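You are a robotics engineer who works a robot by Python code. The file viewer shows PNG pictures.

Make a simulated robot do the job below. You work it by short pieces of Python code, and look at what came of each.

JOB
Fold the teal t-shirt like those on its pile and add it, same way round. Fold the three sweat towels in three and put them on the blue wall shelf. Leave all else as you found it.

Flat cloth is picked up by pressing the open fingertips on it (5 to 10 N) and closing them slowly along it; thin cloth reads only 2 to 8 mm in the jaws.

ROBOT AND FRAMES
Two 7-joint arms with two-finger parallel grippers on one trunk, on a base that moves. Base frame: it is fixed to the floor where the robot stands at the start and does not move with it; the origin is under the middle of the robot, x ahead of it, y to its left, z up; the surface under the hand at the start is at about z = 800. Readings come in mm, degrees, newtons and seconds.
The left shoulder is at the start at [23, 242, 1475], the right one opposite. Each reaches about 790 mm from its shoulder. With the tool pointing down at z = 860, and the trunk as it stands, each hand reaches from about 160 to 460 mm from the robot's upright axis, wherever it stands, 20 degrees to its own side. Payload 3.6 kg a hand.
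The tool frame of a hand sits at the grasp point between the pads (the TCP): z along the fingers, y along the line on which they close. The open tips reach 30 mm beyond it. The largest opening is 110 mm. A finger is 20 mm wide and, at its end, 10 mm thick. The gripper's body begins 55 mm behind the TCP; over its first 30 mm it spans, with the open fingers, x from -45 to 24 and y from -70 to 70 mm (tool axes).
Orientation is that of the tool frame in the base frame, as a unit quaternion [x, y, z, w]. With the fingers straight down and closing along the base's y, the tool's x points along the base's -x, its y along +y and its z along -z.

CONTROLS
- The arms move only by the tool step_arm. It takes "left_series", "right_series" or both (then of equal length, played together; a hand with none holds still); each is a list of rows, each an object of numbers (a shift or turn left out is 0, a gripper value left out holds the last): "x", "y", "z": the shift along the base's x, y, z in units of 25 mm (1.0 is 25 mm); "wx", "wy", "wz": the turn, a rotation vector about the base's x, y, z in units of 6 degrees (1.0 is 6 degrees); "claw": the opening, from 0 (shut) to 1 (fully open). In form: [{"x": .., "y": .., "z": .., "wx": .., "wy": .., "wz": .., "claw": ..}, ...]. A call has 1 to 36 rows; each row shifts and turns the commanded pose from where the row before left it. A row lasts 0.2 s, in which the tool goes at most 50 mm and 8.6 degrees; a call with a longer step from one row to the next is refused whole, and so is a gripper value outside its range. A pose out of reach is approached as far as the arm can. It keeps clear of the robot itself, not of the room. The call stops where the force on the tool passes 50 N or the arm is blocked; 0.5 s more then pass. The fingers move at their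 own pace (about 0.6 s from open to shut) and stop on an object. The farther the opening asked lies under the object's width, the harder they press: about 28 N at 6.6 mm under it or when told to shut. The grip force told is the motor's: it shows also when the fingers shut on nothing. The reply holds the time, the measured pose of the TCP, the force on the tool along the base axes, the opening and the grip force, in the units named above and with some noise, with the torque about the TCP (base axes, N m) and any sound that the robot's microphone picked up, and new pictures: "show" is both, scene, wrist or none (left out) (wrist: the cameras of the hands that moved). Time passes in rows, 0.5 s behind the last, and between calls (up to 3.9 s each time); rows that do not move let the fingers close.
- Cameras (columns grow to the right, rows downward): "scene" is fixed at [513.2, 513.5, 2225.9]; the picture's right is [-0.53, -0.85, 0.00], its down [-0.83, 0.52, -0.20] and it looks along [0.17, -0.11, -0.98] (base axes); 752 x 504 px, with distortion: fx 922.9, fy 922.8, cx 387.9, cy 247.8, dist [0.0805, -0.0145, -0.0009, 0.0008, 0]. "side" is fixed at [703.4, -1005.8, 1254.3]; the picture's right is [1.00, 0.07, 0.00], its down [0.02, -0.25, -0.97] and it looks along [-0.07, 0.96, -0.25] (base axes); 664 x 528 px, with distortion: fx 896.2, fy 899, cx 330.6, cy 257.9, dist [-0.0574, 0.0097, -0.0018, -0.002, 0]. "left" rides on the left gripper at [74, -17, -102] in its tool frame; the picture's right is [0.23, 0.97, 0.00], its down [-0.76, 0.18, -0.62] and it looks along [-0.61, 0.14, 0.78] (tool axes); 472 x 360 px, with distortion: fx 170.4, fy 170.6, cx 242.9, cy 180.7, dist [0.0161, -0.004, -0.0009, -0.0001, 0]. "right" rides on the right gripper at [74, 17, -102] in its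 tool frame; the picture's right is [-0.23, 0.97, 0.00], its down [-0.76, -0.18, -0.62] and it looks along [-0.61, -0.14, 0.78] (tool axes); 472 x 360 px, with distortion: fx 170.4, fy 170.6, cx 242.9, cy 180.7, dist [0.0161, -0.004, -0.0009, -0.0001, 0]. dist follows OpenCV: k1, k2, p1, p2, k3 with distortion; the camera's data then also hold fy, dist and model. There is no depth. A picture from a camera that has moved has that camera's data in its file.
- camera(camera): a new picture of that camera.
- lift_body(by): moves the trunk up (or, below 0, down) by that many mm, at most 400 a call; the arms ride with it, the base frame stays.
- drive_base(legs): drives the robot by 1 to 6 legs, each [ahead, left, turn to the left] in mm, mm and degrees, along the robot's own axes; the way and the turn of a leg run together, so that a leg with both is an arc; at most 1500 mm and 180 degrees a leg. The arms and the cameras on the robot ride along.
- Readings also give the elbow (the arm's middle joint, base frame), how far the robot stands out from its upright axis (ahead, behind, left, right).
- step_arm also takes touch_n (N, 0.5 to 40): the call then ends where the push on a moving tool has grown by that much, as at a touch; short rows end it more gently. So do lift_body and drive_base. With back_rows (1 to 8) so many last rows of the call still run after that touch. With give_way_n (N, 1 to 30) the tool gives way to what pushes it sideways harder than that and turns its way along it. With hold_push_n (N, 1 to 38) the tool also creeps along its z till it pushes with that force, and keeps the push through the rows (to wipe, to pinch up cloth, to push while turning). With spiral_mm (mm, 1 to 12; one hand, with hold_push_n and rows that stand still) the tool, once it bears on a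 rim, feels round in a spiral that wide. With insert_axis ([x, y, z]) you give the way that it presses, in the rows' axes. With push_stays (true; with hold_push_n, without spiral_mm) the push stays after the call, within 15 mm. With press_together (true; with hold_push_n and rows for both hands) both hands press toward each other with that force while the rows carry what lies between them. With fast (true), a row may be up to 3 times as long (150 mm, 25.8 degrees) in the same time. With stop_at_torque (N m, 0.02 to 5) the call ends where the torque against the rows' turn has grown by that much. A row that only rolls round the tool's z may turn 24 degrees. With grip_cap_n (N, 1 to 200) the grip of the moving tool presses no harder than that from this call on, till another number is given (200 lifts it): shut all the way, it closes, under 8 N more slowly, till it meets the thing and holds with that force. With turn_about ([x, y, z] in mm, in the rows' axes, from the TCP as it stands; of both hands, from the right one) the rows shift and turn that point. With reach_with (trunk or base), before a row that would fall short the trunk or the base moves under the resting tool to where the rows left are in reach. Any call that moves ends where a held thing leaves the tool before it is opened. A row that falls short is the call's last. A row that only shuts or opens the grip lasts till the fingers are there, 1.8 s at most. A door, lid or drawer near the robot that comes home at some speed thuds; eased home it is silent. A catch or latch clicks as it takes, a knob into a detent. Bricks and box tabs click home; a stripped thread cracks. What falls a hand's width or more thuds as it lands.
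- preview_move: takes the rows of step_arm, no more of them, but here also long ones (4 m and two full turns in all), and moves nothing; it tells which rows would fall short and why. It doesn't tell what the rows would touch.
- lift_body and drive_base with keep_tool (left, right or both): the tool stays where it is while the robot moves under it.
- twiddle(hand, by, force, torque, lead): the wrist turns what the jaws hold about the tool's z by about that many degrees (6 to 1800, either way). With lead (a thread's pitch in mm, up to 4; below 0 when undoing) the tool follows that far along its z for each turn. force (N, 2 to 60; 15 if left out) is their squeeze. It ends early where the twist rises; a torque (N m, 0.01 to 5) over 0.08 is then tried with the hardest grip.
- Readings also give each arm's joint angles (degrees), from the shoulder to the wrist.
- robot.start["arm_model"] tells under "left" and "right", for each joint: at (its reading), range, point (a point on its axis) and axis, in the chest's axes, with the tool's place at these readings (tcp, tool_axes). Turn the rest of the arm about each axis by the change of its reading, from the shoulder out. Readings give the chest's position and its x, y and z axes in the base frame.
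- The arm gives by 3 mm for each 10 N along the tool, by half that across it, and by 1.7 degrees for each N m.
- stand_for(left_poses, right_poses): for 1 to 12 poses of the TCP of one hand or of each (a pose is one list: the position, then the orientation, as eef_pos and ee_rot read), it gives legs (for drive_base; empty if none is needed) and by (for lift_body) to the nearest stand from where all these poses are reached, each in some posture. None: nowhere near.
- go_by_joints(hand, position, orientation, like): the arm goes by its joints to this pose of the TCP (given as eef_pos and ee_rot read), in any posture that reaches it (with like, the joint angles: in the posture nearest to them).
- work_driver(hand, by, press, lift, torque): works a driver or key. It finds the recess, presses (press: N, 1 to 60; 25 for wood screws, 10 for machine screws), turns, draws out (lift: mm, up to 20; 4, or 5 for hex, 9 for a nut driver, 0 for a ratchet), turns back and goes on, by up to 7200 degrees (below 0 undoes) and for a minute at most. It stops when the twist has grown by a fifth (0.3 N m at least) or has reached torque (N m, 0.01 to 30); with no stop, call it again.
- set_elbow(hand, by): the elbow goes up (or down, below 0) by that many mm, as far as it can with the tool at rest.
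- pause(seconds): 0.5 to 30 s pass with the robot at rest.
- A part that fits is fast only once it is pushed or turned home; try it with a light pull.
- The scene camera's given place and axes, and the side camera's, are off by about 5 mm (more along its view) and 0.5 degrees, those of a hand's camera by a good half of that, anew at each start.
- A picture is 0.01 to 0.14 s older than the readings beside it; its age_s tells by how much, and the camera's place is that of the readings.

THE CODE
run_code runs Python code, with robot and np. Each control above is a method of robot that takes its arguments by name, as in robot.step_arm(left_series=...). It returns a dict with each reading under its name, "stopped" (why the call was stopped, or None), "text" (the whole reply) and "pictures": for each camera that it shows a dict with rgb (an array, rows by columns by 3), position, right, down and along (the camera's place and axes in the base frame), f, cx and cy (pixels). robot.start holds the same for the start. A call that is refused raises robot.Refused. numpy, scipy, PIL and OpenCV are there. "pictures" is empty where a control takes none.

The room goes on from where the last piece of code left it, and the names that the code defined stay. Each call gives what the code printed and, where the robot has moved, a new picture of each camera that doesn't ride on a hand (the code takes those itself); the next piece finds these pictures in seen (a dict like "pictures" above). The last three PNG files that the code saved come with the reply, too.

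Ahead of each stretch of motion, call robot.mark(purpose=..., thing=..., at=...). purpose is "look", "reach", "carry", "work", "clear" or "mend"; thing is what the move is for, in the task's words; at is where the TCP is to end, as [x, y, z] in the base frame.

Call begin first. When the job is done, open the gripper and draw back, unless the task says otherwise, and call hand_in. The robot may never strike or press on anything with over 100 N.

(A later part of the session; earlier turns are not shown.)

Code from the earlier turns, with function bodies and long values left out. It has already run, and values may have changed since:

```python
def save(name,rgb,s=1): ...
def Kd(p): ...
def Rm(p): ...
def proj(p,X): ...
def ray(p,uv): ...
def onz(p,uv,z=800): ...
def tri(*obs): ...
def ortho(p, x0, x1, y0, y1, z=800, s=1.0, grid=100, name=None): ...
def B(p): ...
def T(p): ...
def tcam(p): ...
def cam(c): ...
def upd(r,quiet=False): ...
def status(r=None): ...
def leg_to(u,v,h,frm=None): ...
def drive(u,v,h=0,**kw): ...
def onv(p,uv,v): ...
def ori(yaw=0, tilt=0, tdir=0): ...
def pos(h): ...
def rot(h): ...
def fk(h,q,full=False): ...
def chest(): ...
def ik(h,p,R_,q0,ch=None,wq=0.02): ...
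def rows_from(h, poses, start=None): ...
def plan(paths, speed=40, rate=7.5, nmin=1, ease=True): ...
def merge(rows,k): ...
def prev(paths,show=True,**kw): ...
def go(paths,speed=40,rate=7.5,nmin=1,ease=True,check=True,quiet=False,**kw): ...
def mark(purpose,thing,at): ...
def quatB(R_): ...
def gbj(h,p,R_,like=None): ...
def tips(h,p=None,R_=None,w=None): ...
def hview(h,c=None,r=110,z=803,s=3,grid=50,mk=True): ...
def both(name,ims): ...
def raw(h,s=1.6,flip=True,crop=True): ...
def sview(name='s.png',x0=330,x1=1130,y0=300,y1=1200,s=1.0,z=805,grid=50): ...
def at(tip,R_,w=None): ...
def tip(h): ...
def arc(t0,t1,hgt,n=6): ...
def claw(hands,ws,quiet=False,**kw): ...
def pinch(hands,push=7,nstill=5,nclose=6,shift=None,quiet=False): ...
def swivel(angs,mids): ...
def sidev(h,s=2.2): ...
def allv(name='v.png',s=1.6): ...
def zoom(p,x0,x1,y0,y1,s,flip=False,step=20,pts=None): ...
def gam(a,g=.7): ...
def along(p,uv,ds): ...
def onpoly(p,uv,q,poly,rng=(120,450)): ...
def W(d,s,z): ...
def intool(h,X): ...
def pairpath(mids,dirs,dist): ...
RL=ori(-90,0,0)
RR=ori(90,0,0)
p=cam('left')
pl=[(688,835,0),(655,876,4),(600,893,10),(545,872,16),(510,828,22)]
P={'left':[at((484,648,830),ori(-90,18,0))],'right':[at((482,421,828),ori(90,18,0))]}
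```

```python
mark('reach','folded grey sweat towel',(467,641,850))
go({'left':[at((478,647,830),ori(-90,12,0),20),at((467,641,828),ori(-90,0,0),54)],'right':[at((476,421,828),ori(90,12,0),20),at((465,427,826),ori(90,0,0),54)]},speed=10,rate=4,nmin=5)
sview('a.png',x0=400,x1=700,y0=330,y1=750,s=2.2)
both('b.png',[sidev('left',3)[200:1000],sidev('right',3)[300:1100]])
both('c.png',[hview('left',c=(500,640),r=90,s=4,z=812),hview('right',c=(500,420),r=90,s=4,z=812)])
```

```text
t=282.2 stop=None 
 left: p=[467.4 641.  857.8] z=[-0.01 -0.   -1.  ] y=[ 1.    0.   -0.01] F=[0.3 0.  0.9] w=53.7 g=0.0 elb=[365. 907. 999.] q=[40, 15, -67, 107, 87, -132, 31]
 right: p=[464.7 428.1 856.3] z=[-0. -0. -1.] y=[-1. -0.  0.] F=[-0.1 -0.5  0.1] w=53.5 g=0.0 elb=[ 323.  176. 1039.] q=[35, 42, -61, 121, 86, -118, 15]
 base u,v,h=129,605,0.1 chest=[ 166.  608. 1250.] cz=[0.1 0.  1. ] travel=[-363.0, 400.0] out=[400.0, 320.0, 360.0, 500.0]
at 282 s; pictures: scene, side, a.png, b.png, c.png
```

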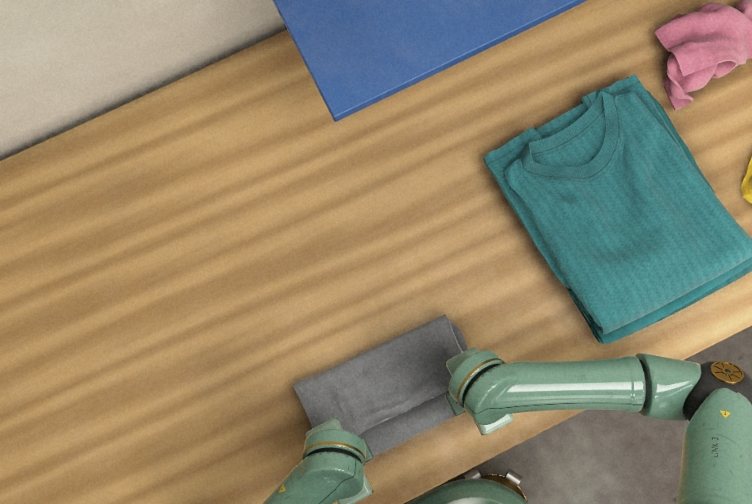

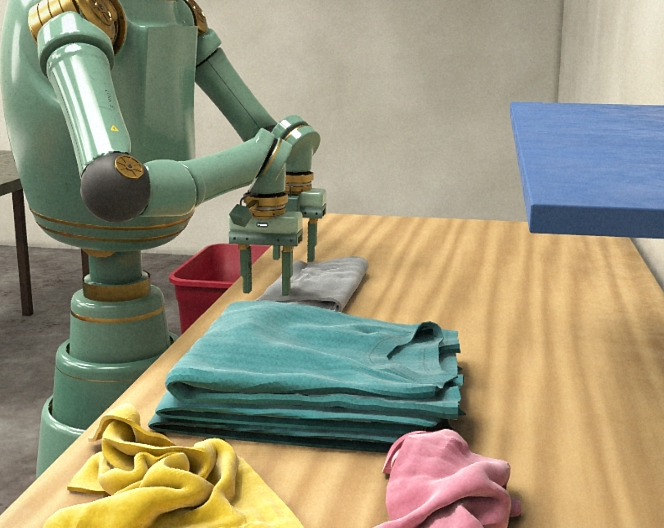

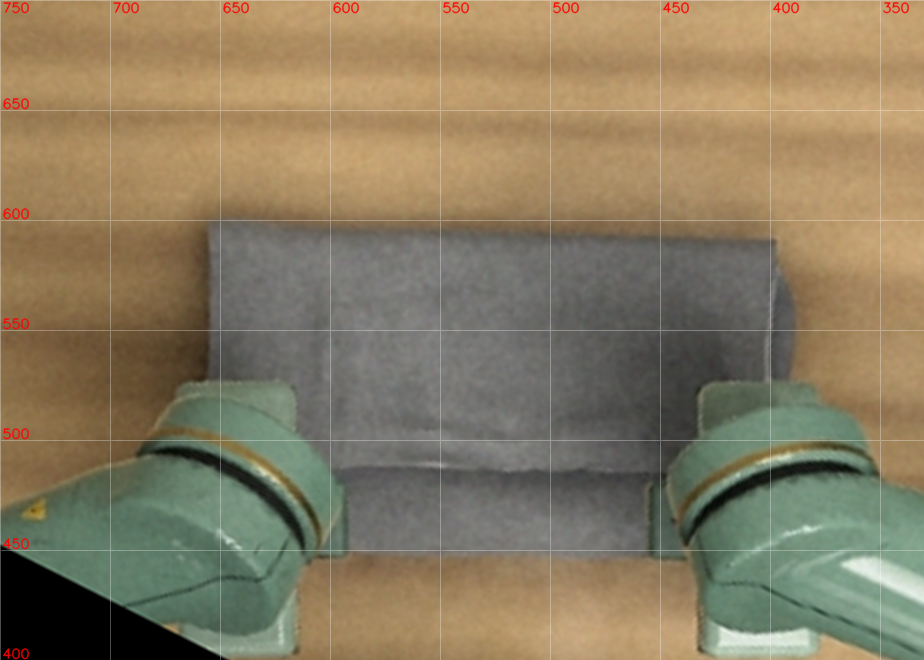

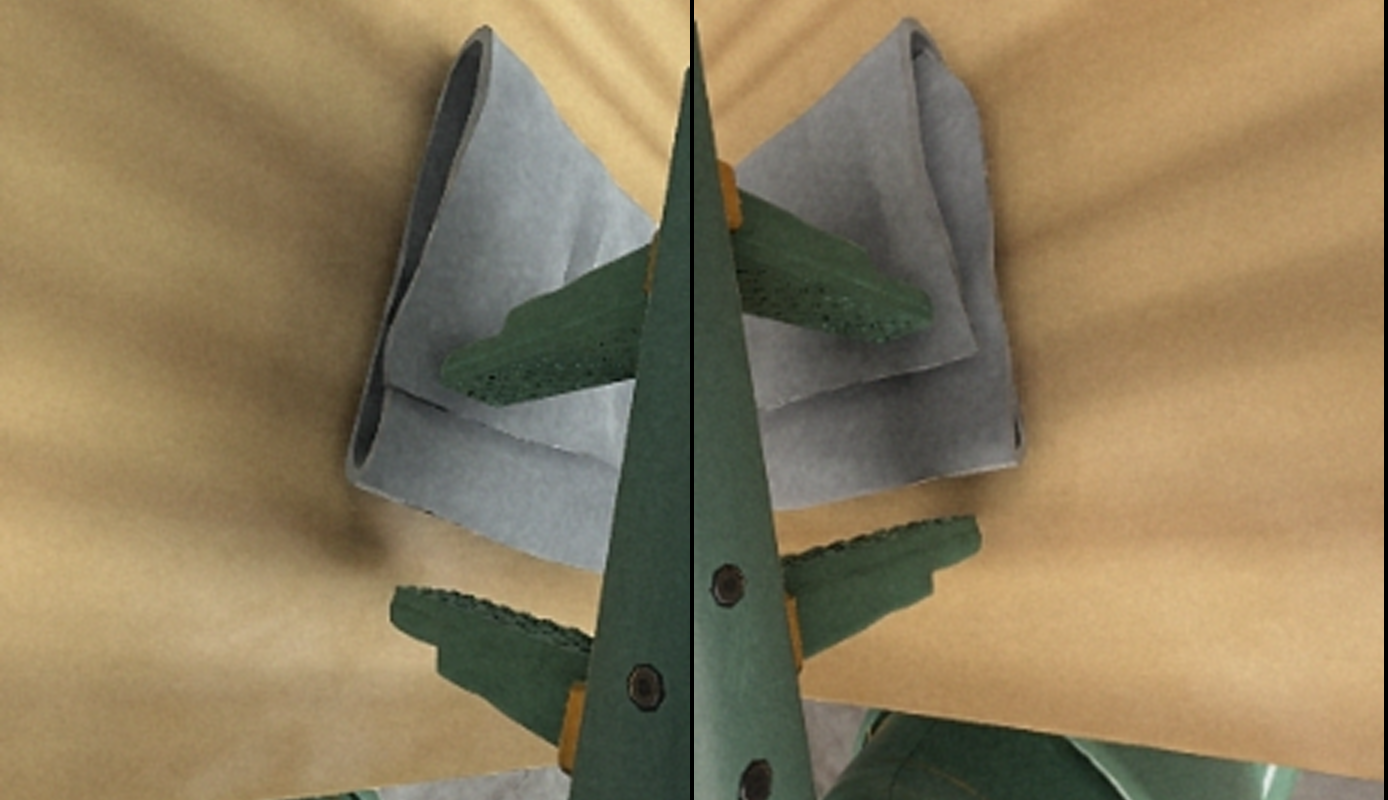

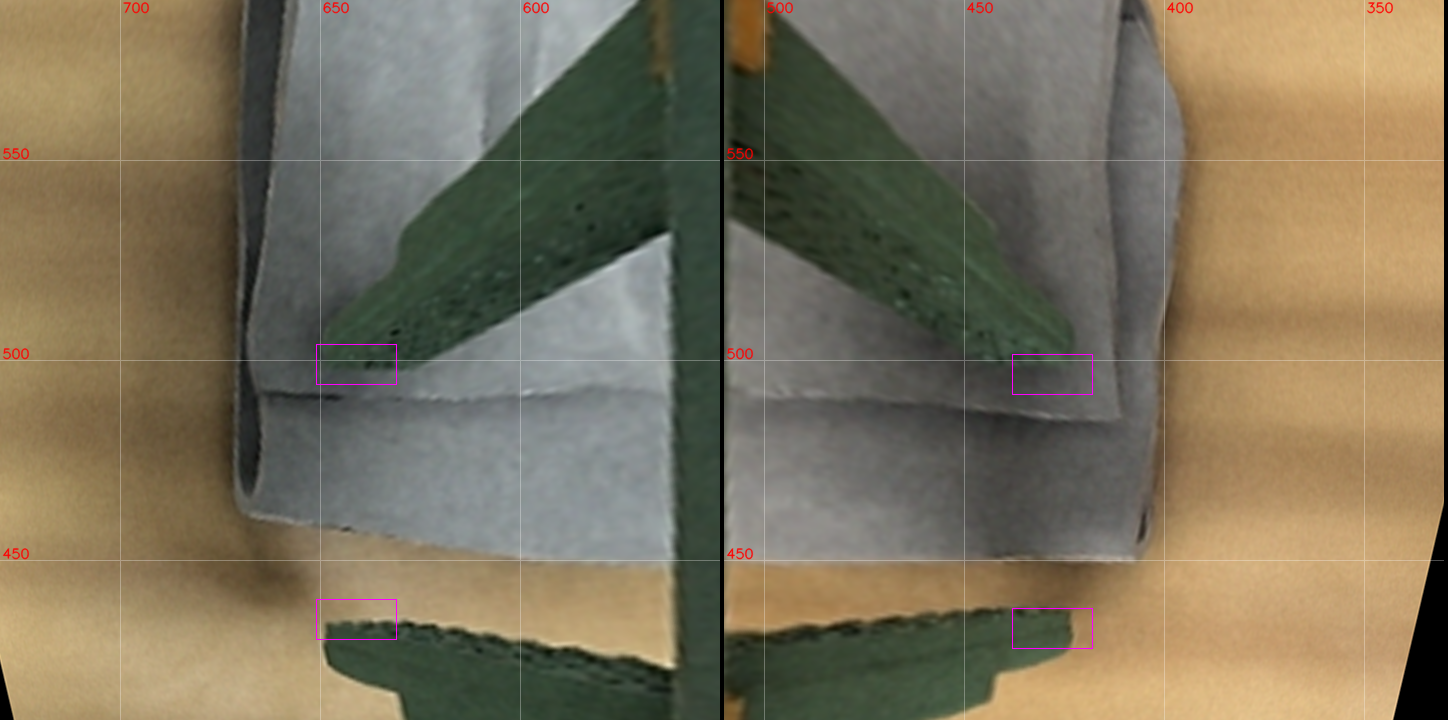

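```python
mark('mend','grey sweat towel, uneven thirds',(501,650,845))
go({'left':[at((500,649,826),RL,34),at((501,650,819),RL,31)],'right':[at((496,425,824),RR,34),at((497,424,816),RR,31)]},speed=14,nmin=4,quiet=True)
r=pinch(['left','right'],push=2.5,nstill=5,nclose=5)
both('b.png',[sidev('left',3)[200:1000],sidev('right',3)[300:1100]])
save('c.png',zoom(cam('side'),220,400,220,330,6))
```

```text
t=288.4 stop=None 
 left: p=[500.9 650.2 843. ] z=[-0.  0. -1.] y=[ 1. -0. -0.] F=[0.1 0.1 2.2] w=2.7 g=18.1 elb=[ 368.  905. 1002.] q=[40, 15, -64, 100, 82, -126, 21]
 right: p=[496.1 423.6 841.5] z=[ 0.01  0.   -1.  ] y=[-1.    0.   -0.01] F=[0.4 0.2 2.1] w=4.6 g=22.8 elb=[ 328.  187. 1033.] q=[35, 40, -58, 113, 83, -114, 7]
 base u,v,h=129,605,0.1 chest=[ 166.  608. 1250.] cz=[0.1 0.  1. ] travel=[-363.0, 400.0] out=[430.0, 320.0, 360.0, 500.0]
at 288 s; pictures: scene, side, b.png, c.png
```

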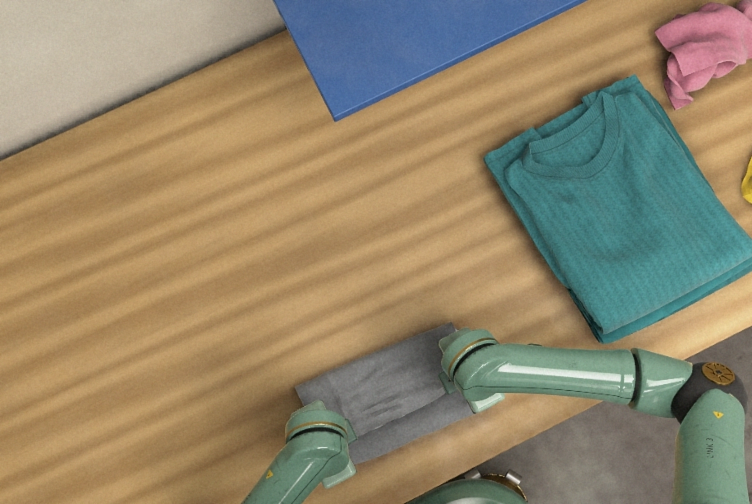

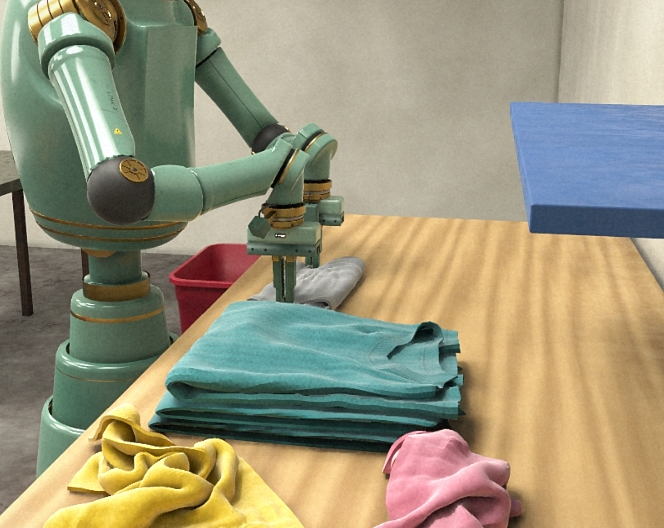

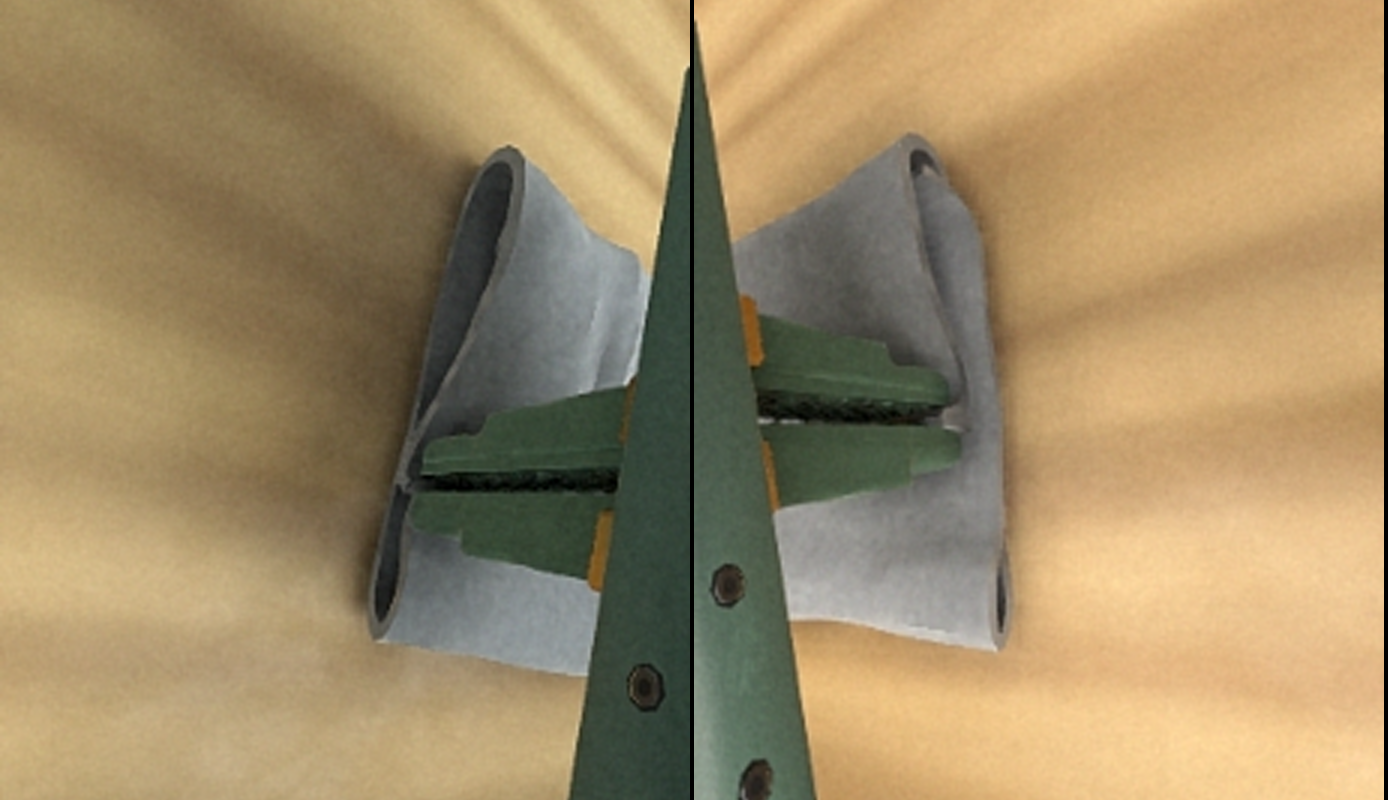

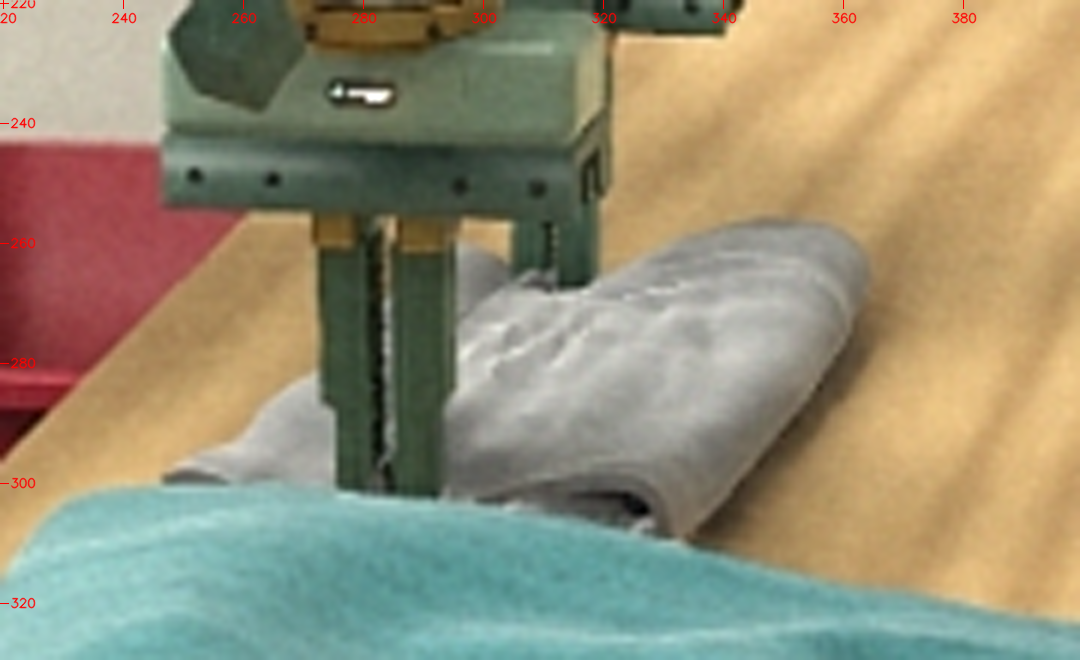

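```python
pl=[(520,860,0),(580,950,5),(650,1070,15),(715,1170,25),(765,1232,32)]
P={'left':[at((u,650,z),ori(-90,t,0)) for u,z,t in pl],'right':[at((u-2,424,z-1),ori(90,t,0)) for u,z,t in pl]}
mark('mend','grey sweat towel, hang it open again',(750,650,1257))
go(P,speed=32)
both('a.png',[zoom(cam('side'),330,560,0,360,2.5),zoom(cam('scene'),200,440,130,370,3.5)])
both('b.png',[raw('left',2,crop=False),raw('right',2,crop=False)])
```

```text
t=292.4 stop=None 
 left: p=[ 749.4  649.5 1256.9] z=[ 0.53 -0.01 -0.85] y=[0.85 0.   0.53] F=[-0.3 -0.3  0.3] w=2.7 g=18.2 elb=[ 497.  837. 1254.] q=[93, 1, -48, 67, 90, -134, 4]
 right: p=[ 747.3  424.  1254.9] z=[ 0.53 -0.01 -0.85] y=[-0.85 -0.   -0.53] F=[-0.3 -0.3 -1.2] w=4.3 g=21.7 elb=[ 484.  267. 1236.] q=[89, 23, -45, 82, 101, -137, 0]
 base u,v,h=129,605,0.1 chest=[ 166.  608. 1250.] cz=[0.1 0.  1. ] travel=[-363.0, 400.0] out=[650.0, 320.0, 310.0, 420.0]
at 293 s; pictures: scene, side, a.png, b.png
```

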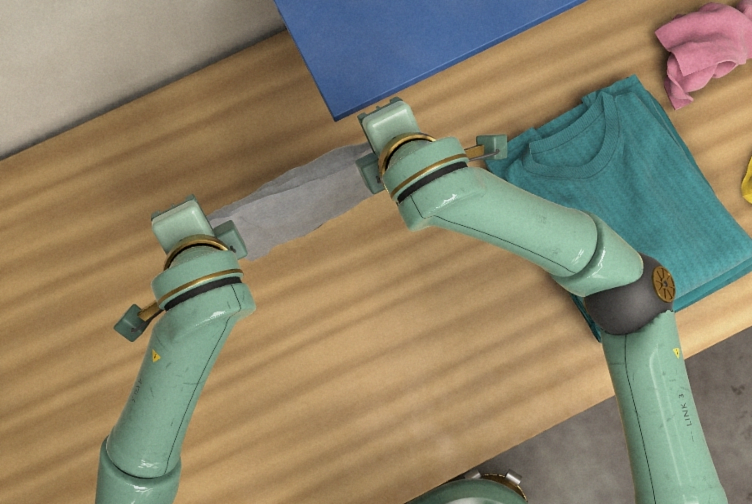

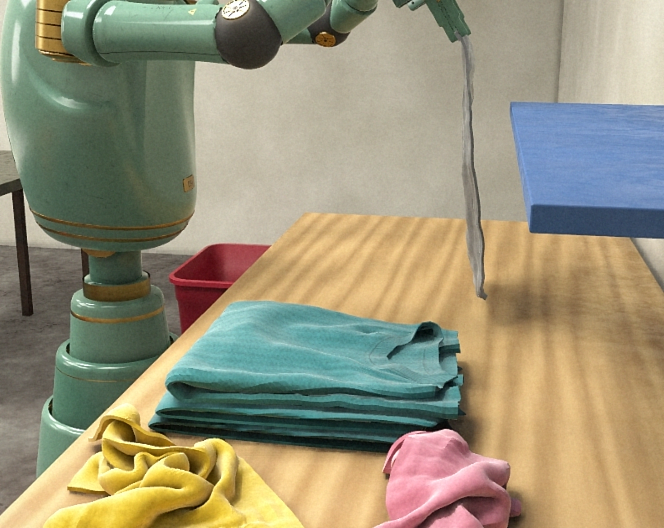

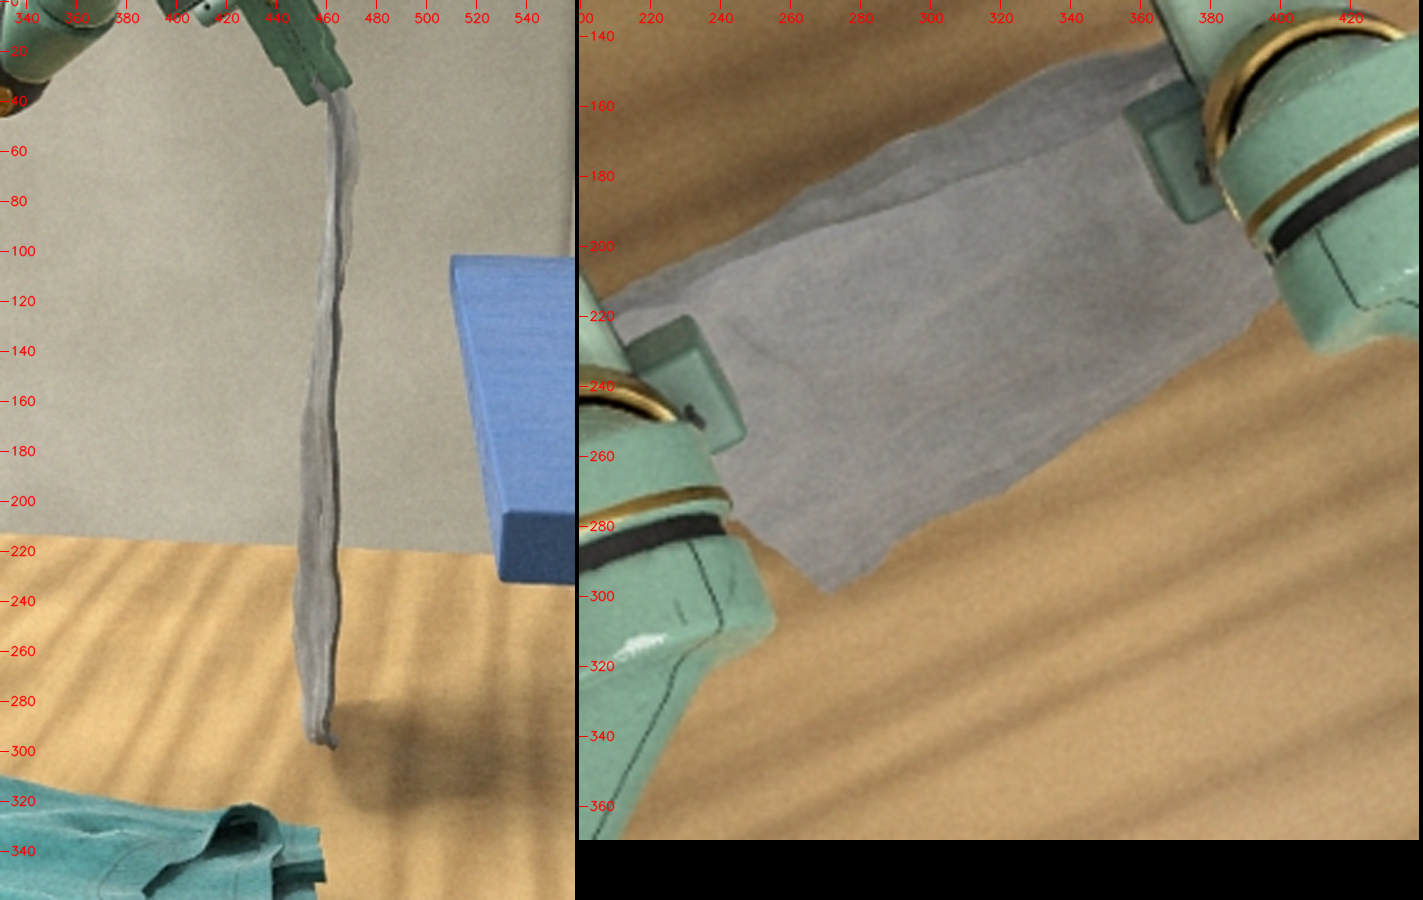

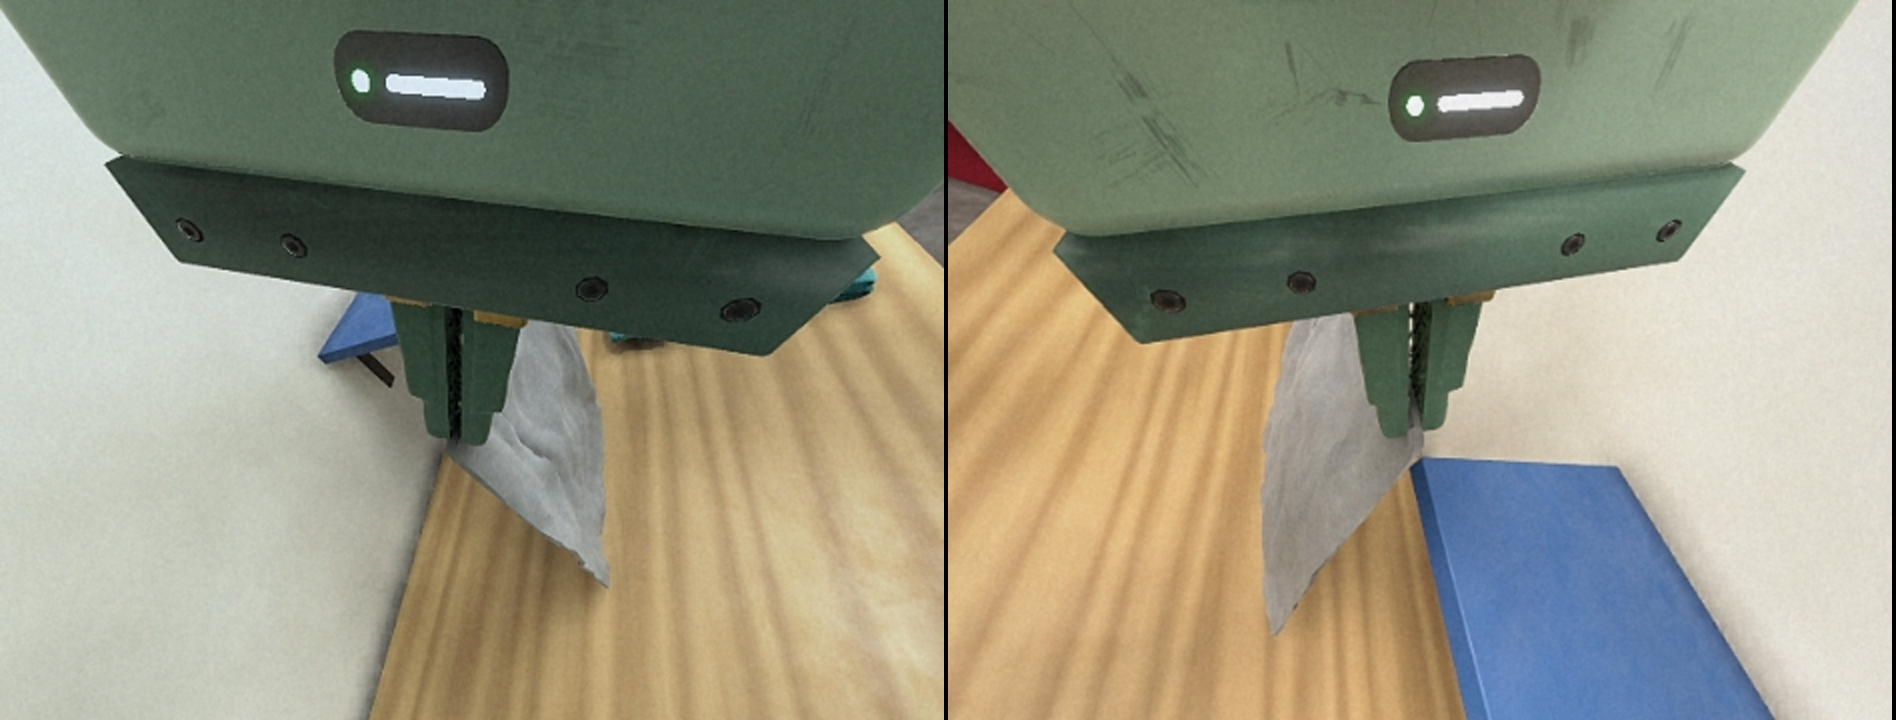

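```python
pl=[(745,1203,30),(680,1185,25),(600,1122,17),(512,1030,8),(430,928,0)]
P={'left':[at((u,651,z),ori(-90,t,0)) for u,z,t in pl],'right':[at((u,423,z-4),ori(90,t,0)) for u,z,t in pl]}
mark('work','grey sweat towel',(430,651,958))
go(P,speed=28)
sview('a.png',x0=350,x1=780,y0=330,y1=750,s=2.2)
both('b.png',[sidev('left'),sidev('right')])
save('c.png',zoom(cam('side'),200,460,170,340,5))
```

```text
t=297.5 stop=None 
 left: p=[429.4 651.5 958.2] z=[-0.01  0.   -1.  ] y=[ 1.    0.   -0.01] F=[ 0.4 -0.5  0.4] w=2.7 g=18.1 elb=[ 444.  936. 1097.] q=[65, 21, -82, 124, 111, -129, 55]
 right: p=[429.6 423.5 953.9] z=[-0.01  0.01 -1.  ] y=[-1.   -0.    0.01] F=[ 0.2 -0.2  0.1] w=4.3 g=21.7 elb=[ 355.  146. 1102.] q=[52, 50, -67, 138, 107, -126, 34]
 base u,v,h=129,605,0.1 chest=[ 166.  608. 1250.] cz=[0.1 0.  1. ] travel=[-363.0, 400.0] out=[390.0, 320.0, 390.0, 530.0]
at 298 s; pictures: scene, side, a.png, b.png, c.png
```

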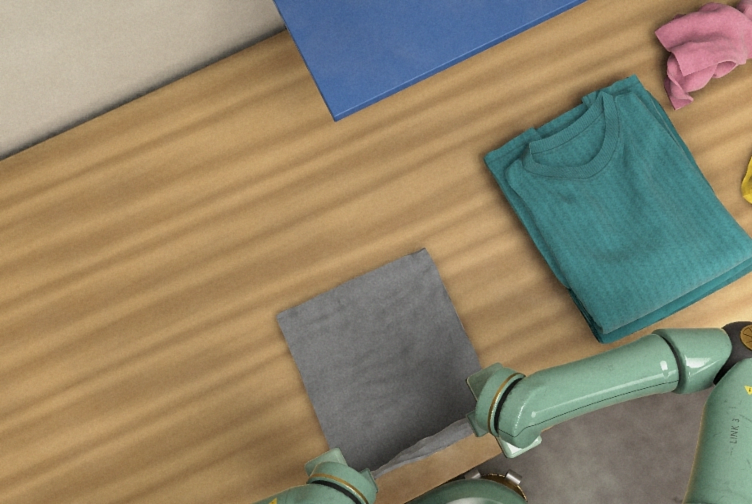

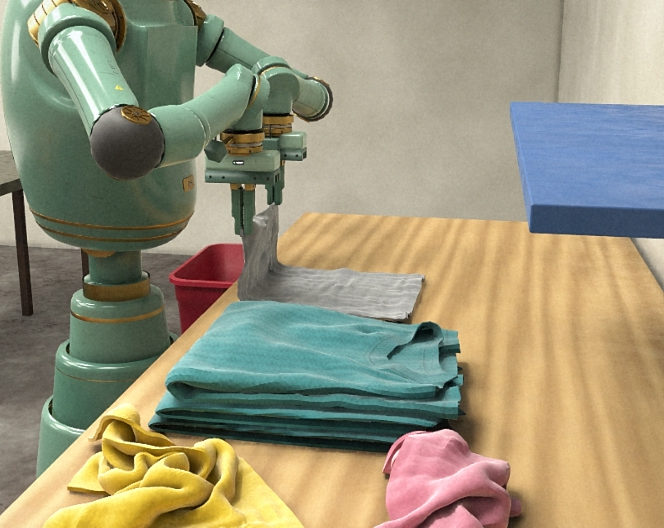

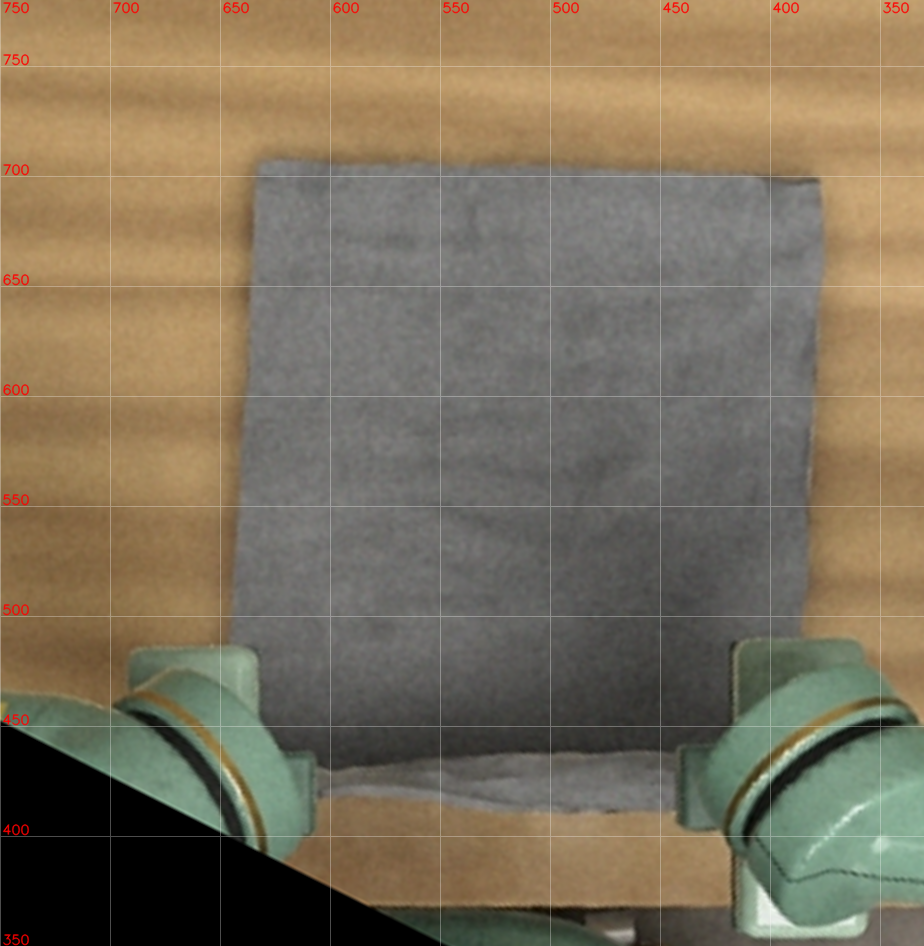

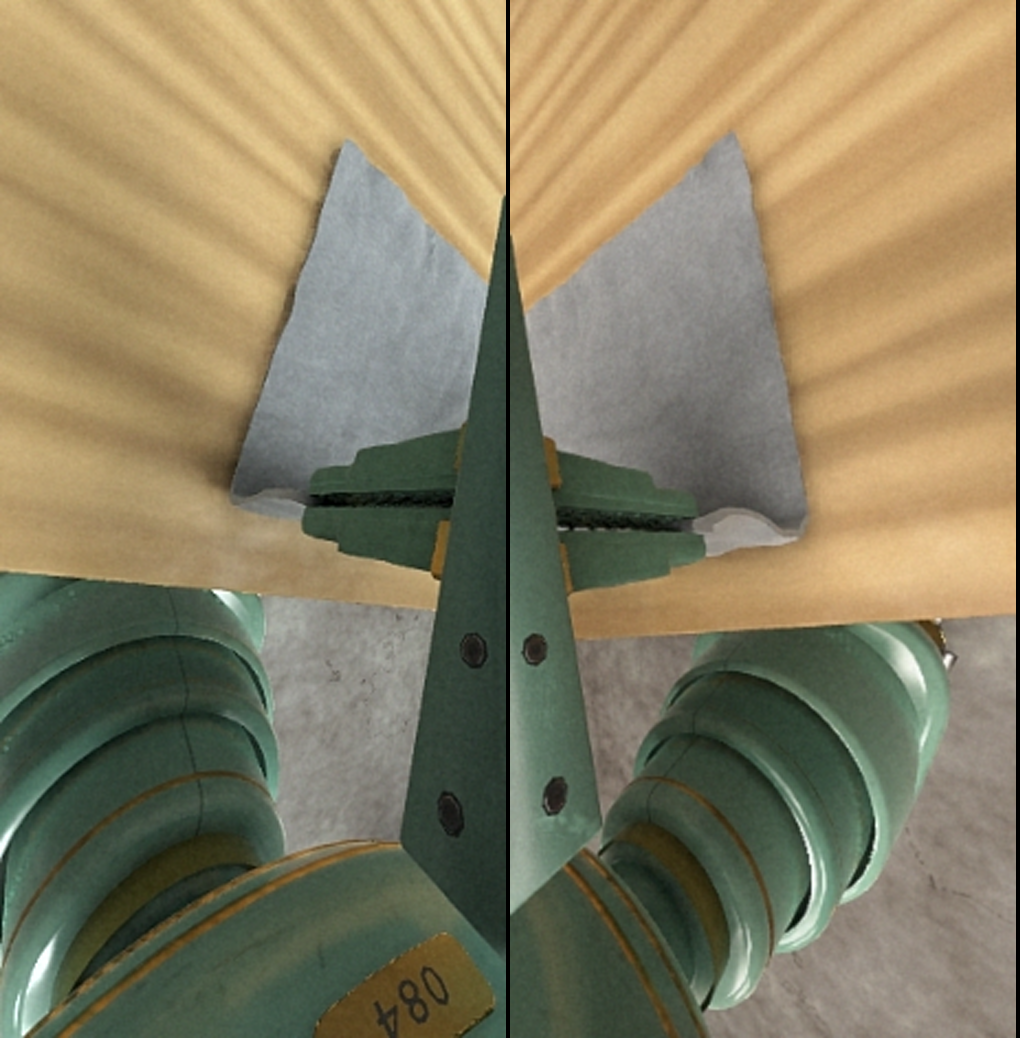

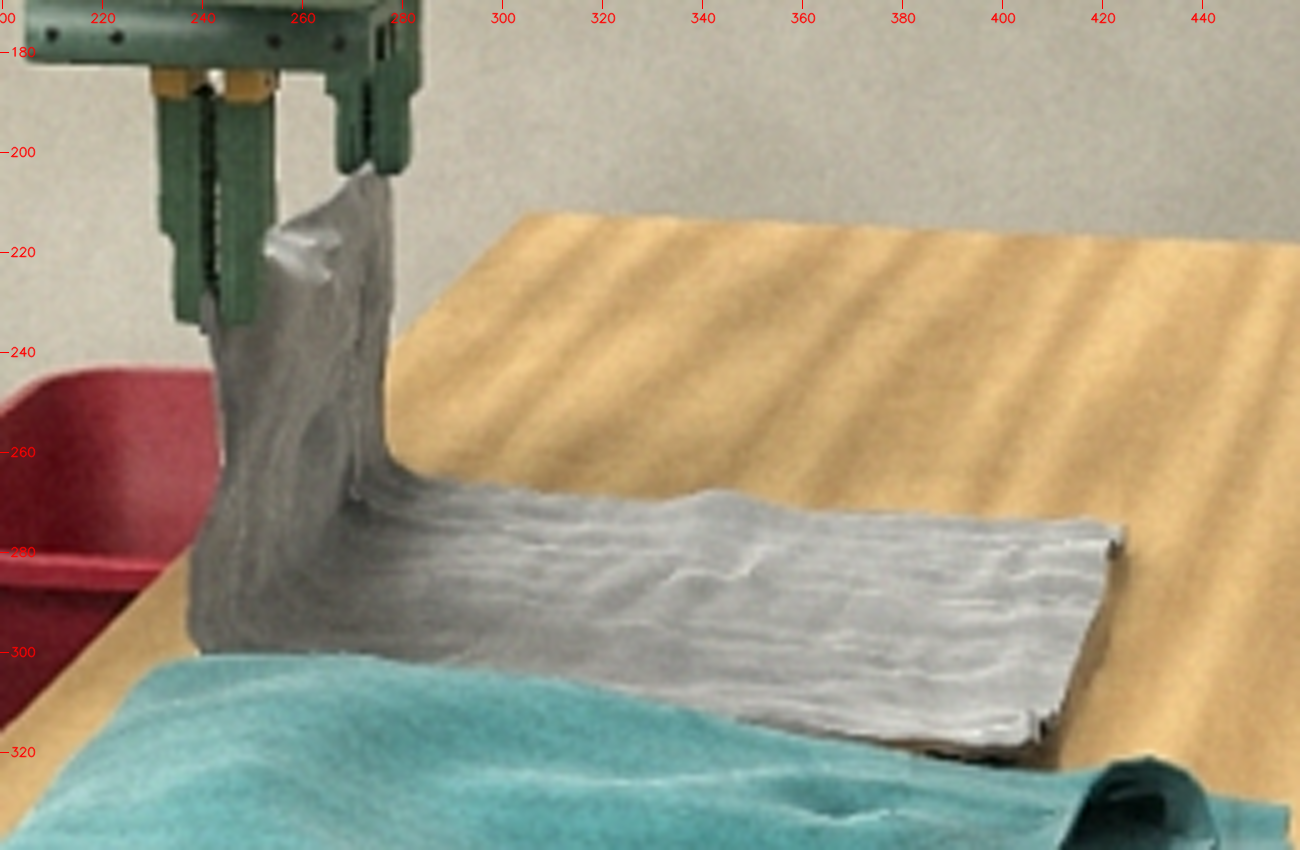

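```python
pl=[(465,646,916,0),(508,639,872,8),(534,635,822,15)]
P={'left':[at((u,v,z),ori(-90-k,t,180)) for k,(u,v,z,t) in zip([1,2,3],pl)],'right':[at((u-d,v-229,z-3),ori(90-k,t,180)) for k,d,(u,v,z,t) in zip([1,2,3],[5,10,13],pl)]}
mark('work','grey sweat towel',(542,635,851))
go(P,speed=20)
sview('a.png',x0=350,x1=780,y0=330,y1=750,s=2.2)
both('b.png',[sidev('left'),sidev('right')])
save('c.png',zoom(cam('side'),200,460,170,340,5))
```

```text
t=300.7 stop=None 
 left: p=[541.1 634.7 851.4] z=[-0.25  0.01 -0.97] y=[ 0.97 -0.05 -0.25] F=[ 0.4 -0.7  0.5] w=2.7 g=18.2 elb=[ 425.  873. 1049.] q=[54, 9, -70, 77, 102, -122, 10]
 right: p=[528.6 406.  848.4] z=[-0.25  0.   -0.97] y=[-0.97  0.05  0.25] F=[0.1 0.  0.8] w=4.3 g=21.8 elb=[ 374.  200. 1059.] q=[47, 37, -62, 96, 106, -121, 5]
 base u,v,h=129,605,0.1 chest=[ 166.  608. 1249.] cz=[0.1 0.  1. ] travel=[-363.0, 400.0] out=[520.0, 320.0, 340.0, 480.0]
at 301 s; pictures: scene, side, a.png, b.png, c.png
```

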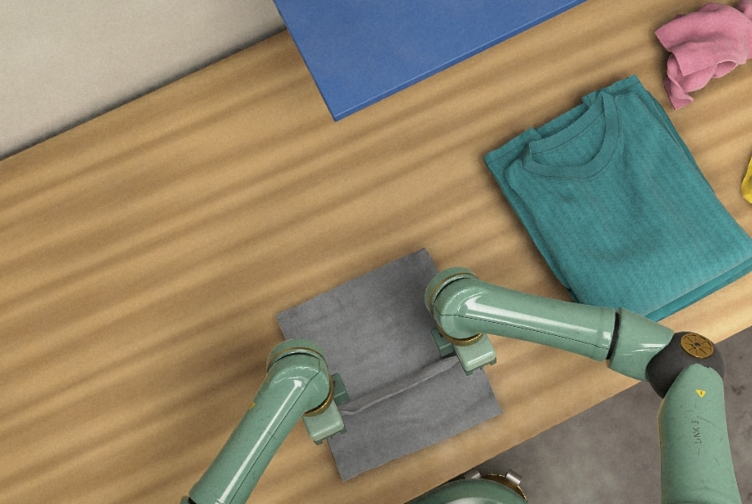

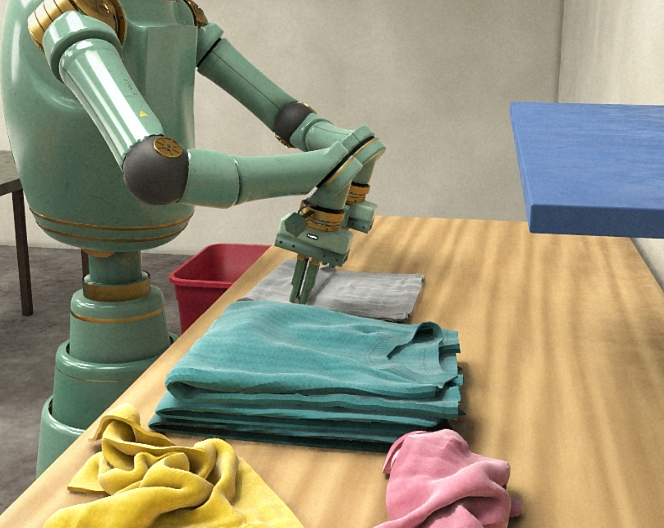

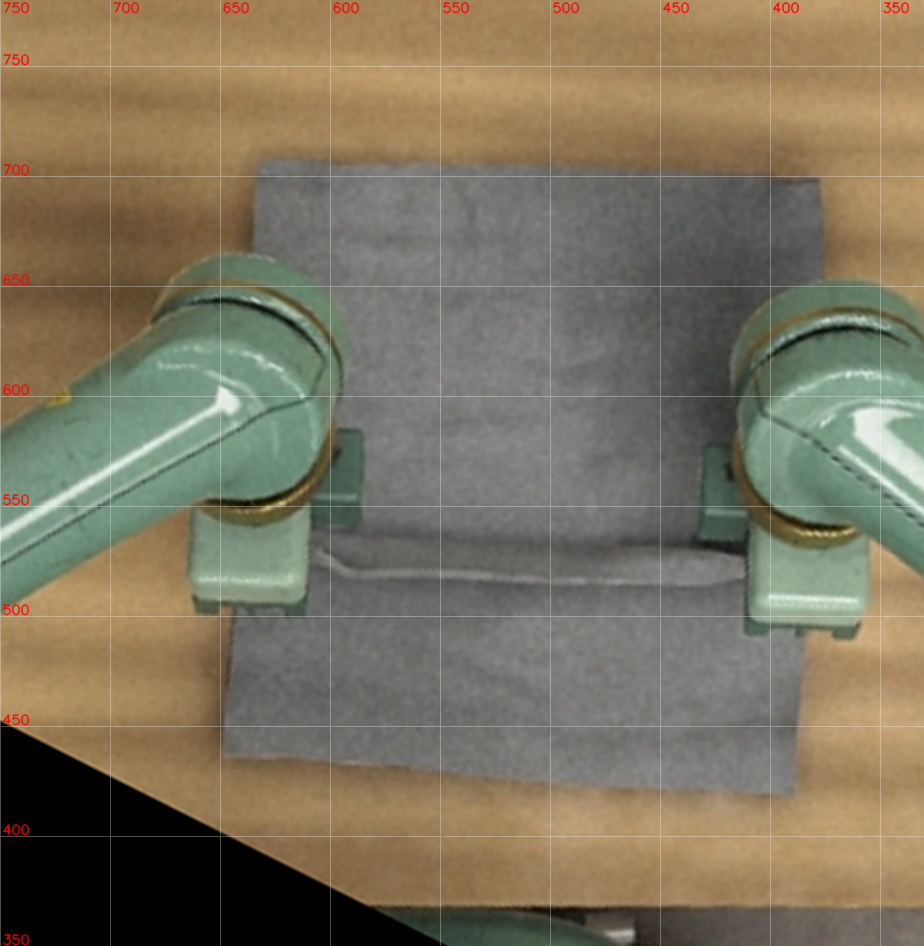

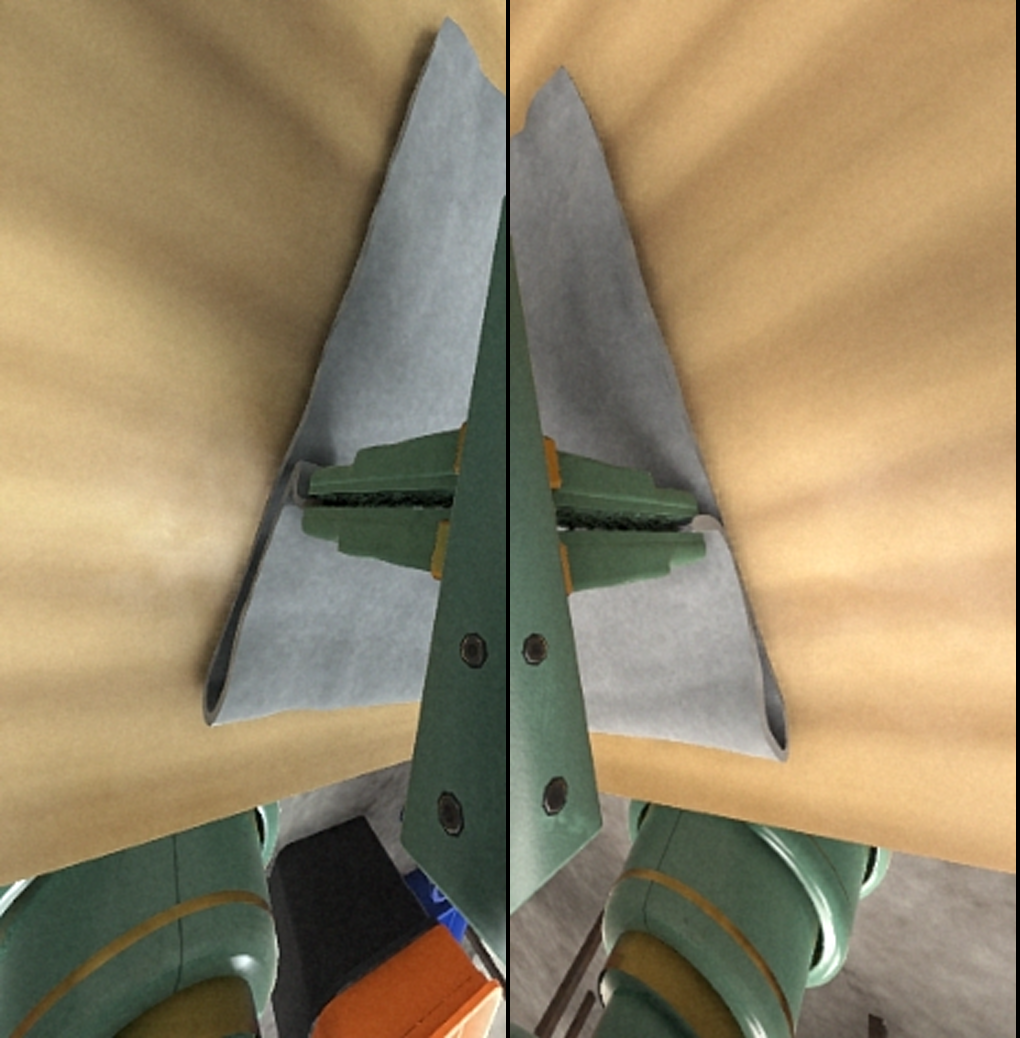

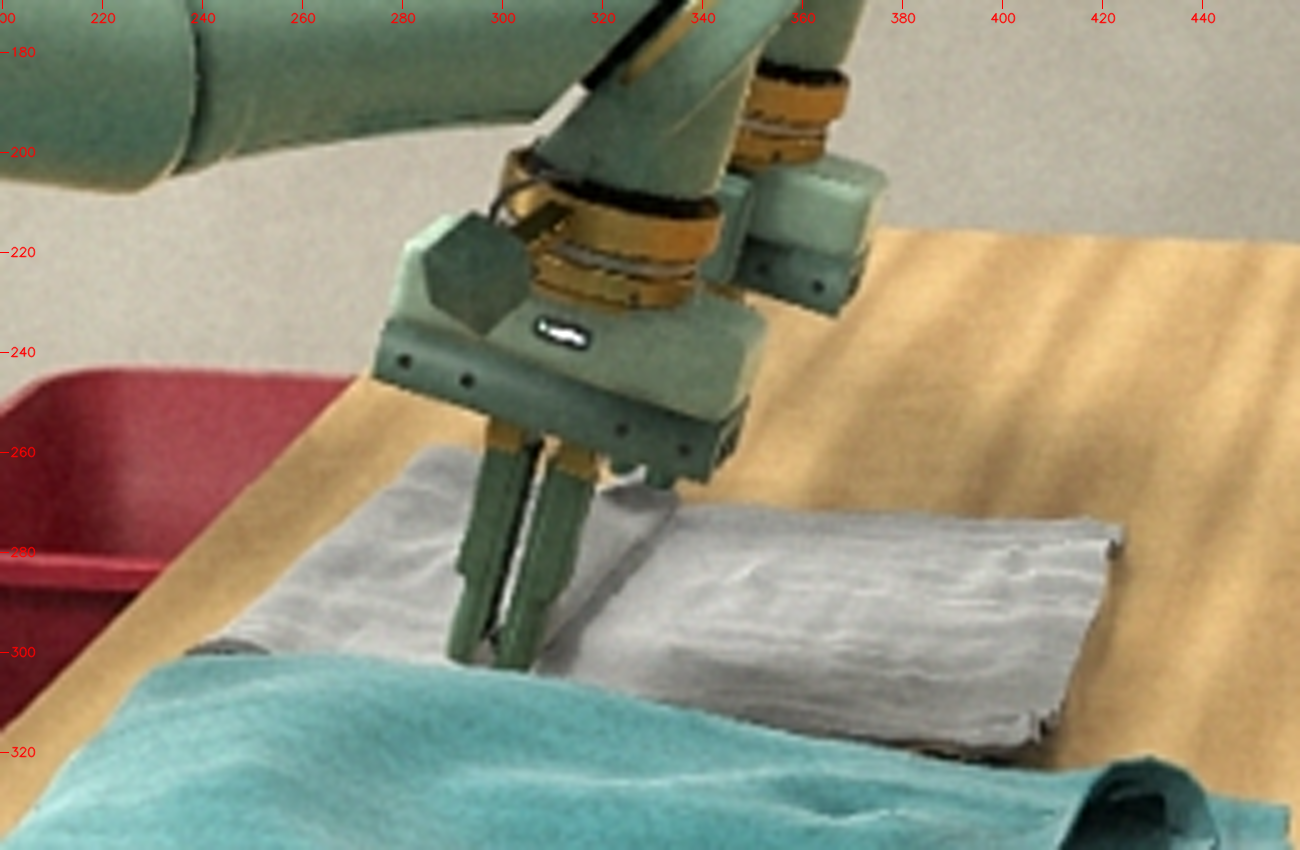

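```python
RL2=ori(-93,15,180); RR2=ori(87,15,180)
mark('clear','grey sweat towel',(575,634,850))
go({'left':[at((537,635,821),RL2,16),at((552,634,821),RL2,28),at((578,633,823),RL2,32)],'right':[at((527,405,818),RR2,16),at((542,404,818),RR2,28),at((568,403,820),RR2,32)]},speed=10,nmin=6,quiet=True)
mark('reach','grey sweat towel far corners',(705,627,880))
RL=ori(-92,0,0); RR=ori(88,0,0)
P={'left':[at((630,630,860),ori(-92,8,180),38),at((703,627,865),RL,43)],'right':[at((620,402,860),ori(88,8,180),38),at((695,400,865),RR,43)]}
go(P,speed=35)
sview('a.png',x0=350,x1=780,y0=330,y1=750,s=2.2)
both('b.png',[hview('left',c=(680,620),r=80,s=4,z=805),hview('right',c=(680,410),r=80,s=4,z=805)])
both('c.png',[sidev('left'),sidev('right')])
```

```text
t=303.8 stop=None 
 left: p=[702.8 626.5 895.4] z=[ 0. -0. -1.] y=[ 1.   -0.03  0.  ] F=[ 0.2 -0.2  0.4] w=42.9 g=0.0 elb=[ 465.  789. 1125.] q=[70, -7, -63, 37, 84, -104, -21]
 right: p=[695.2 399.8 894.6] z=[ 0.  0. -1.] y=[-1.    0.03 -0.  ] F=[-0.2 -0.3  0. ] w=43.2 g=0.1 elb=[ 439.  264. 1092.] q=[61, 24, -56, 67, 91, -112, -19]
 base u,v,h=129,605,0.1 chest=[ 166.  607. 1249.] cz=[0.1 0.  1. ] travel=[-363.0, 400.0] out=[630.0, 320.0, 300.0, 420.0]
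at 304 s; pictures: scene, side, a.png, b.png, c.png
```

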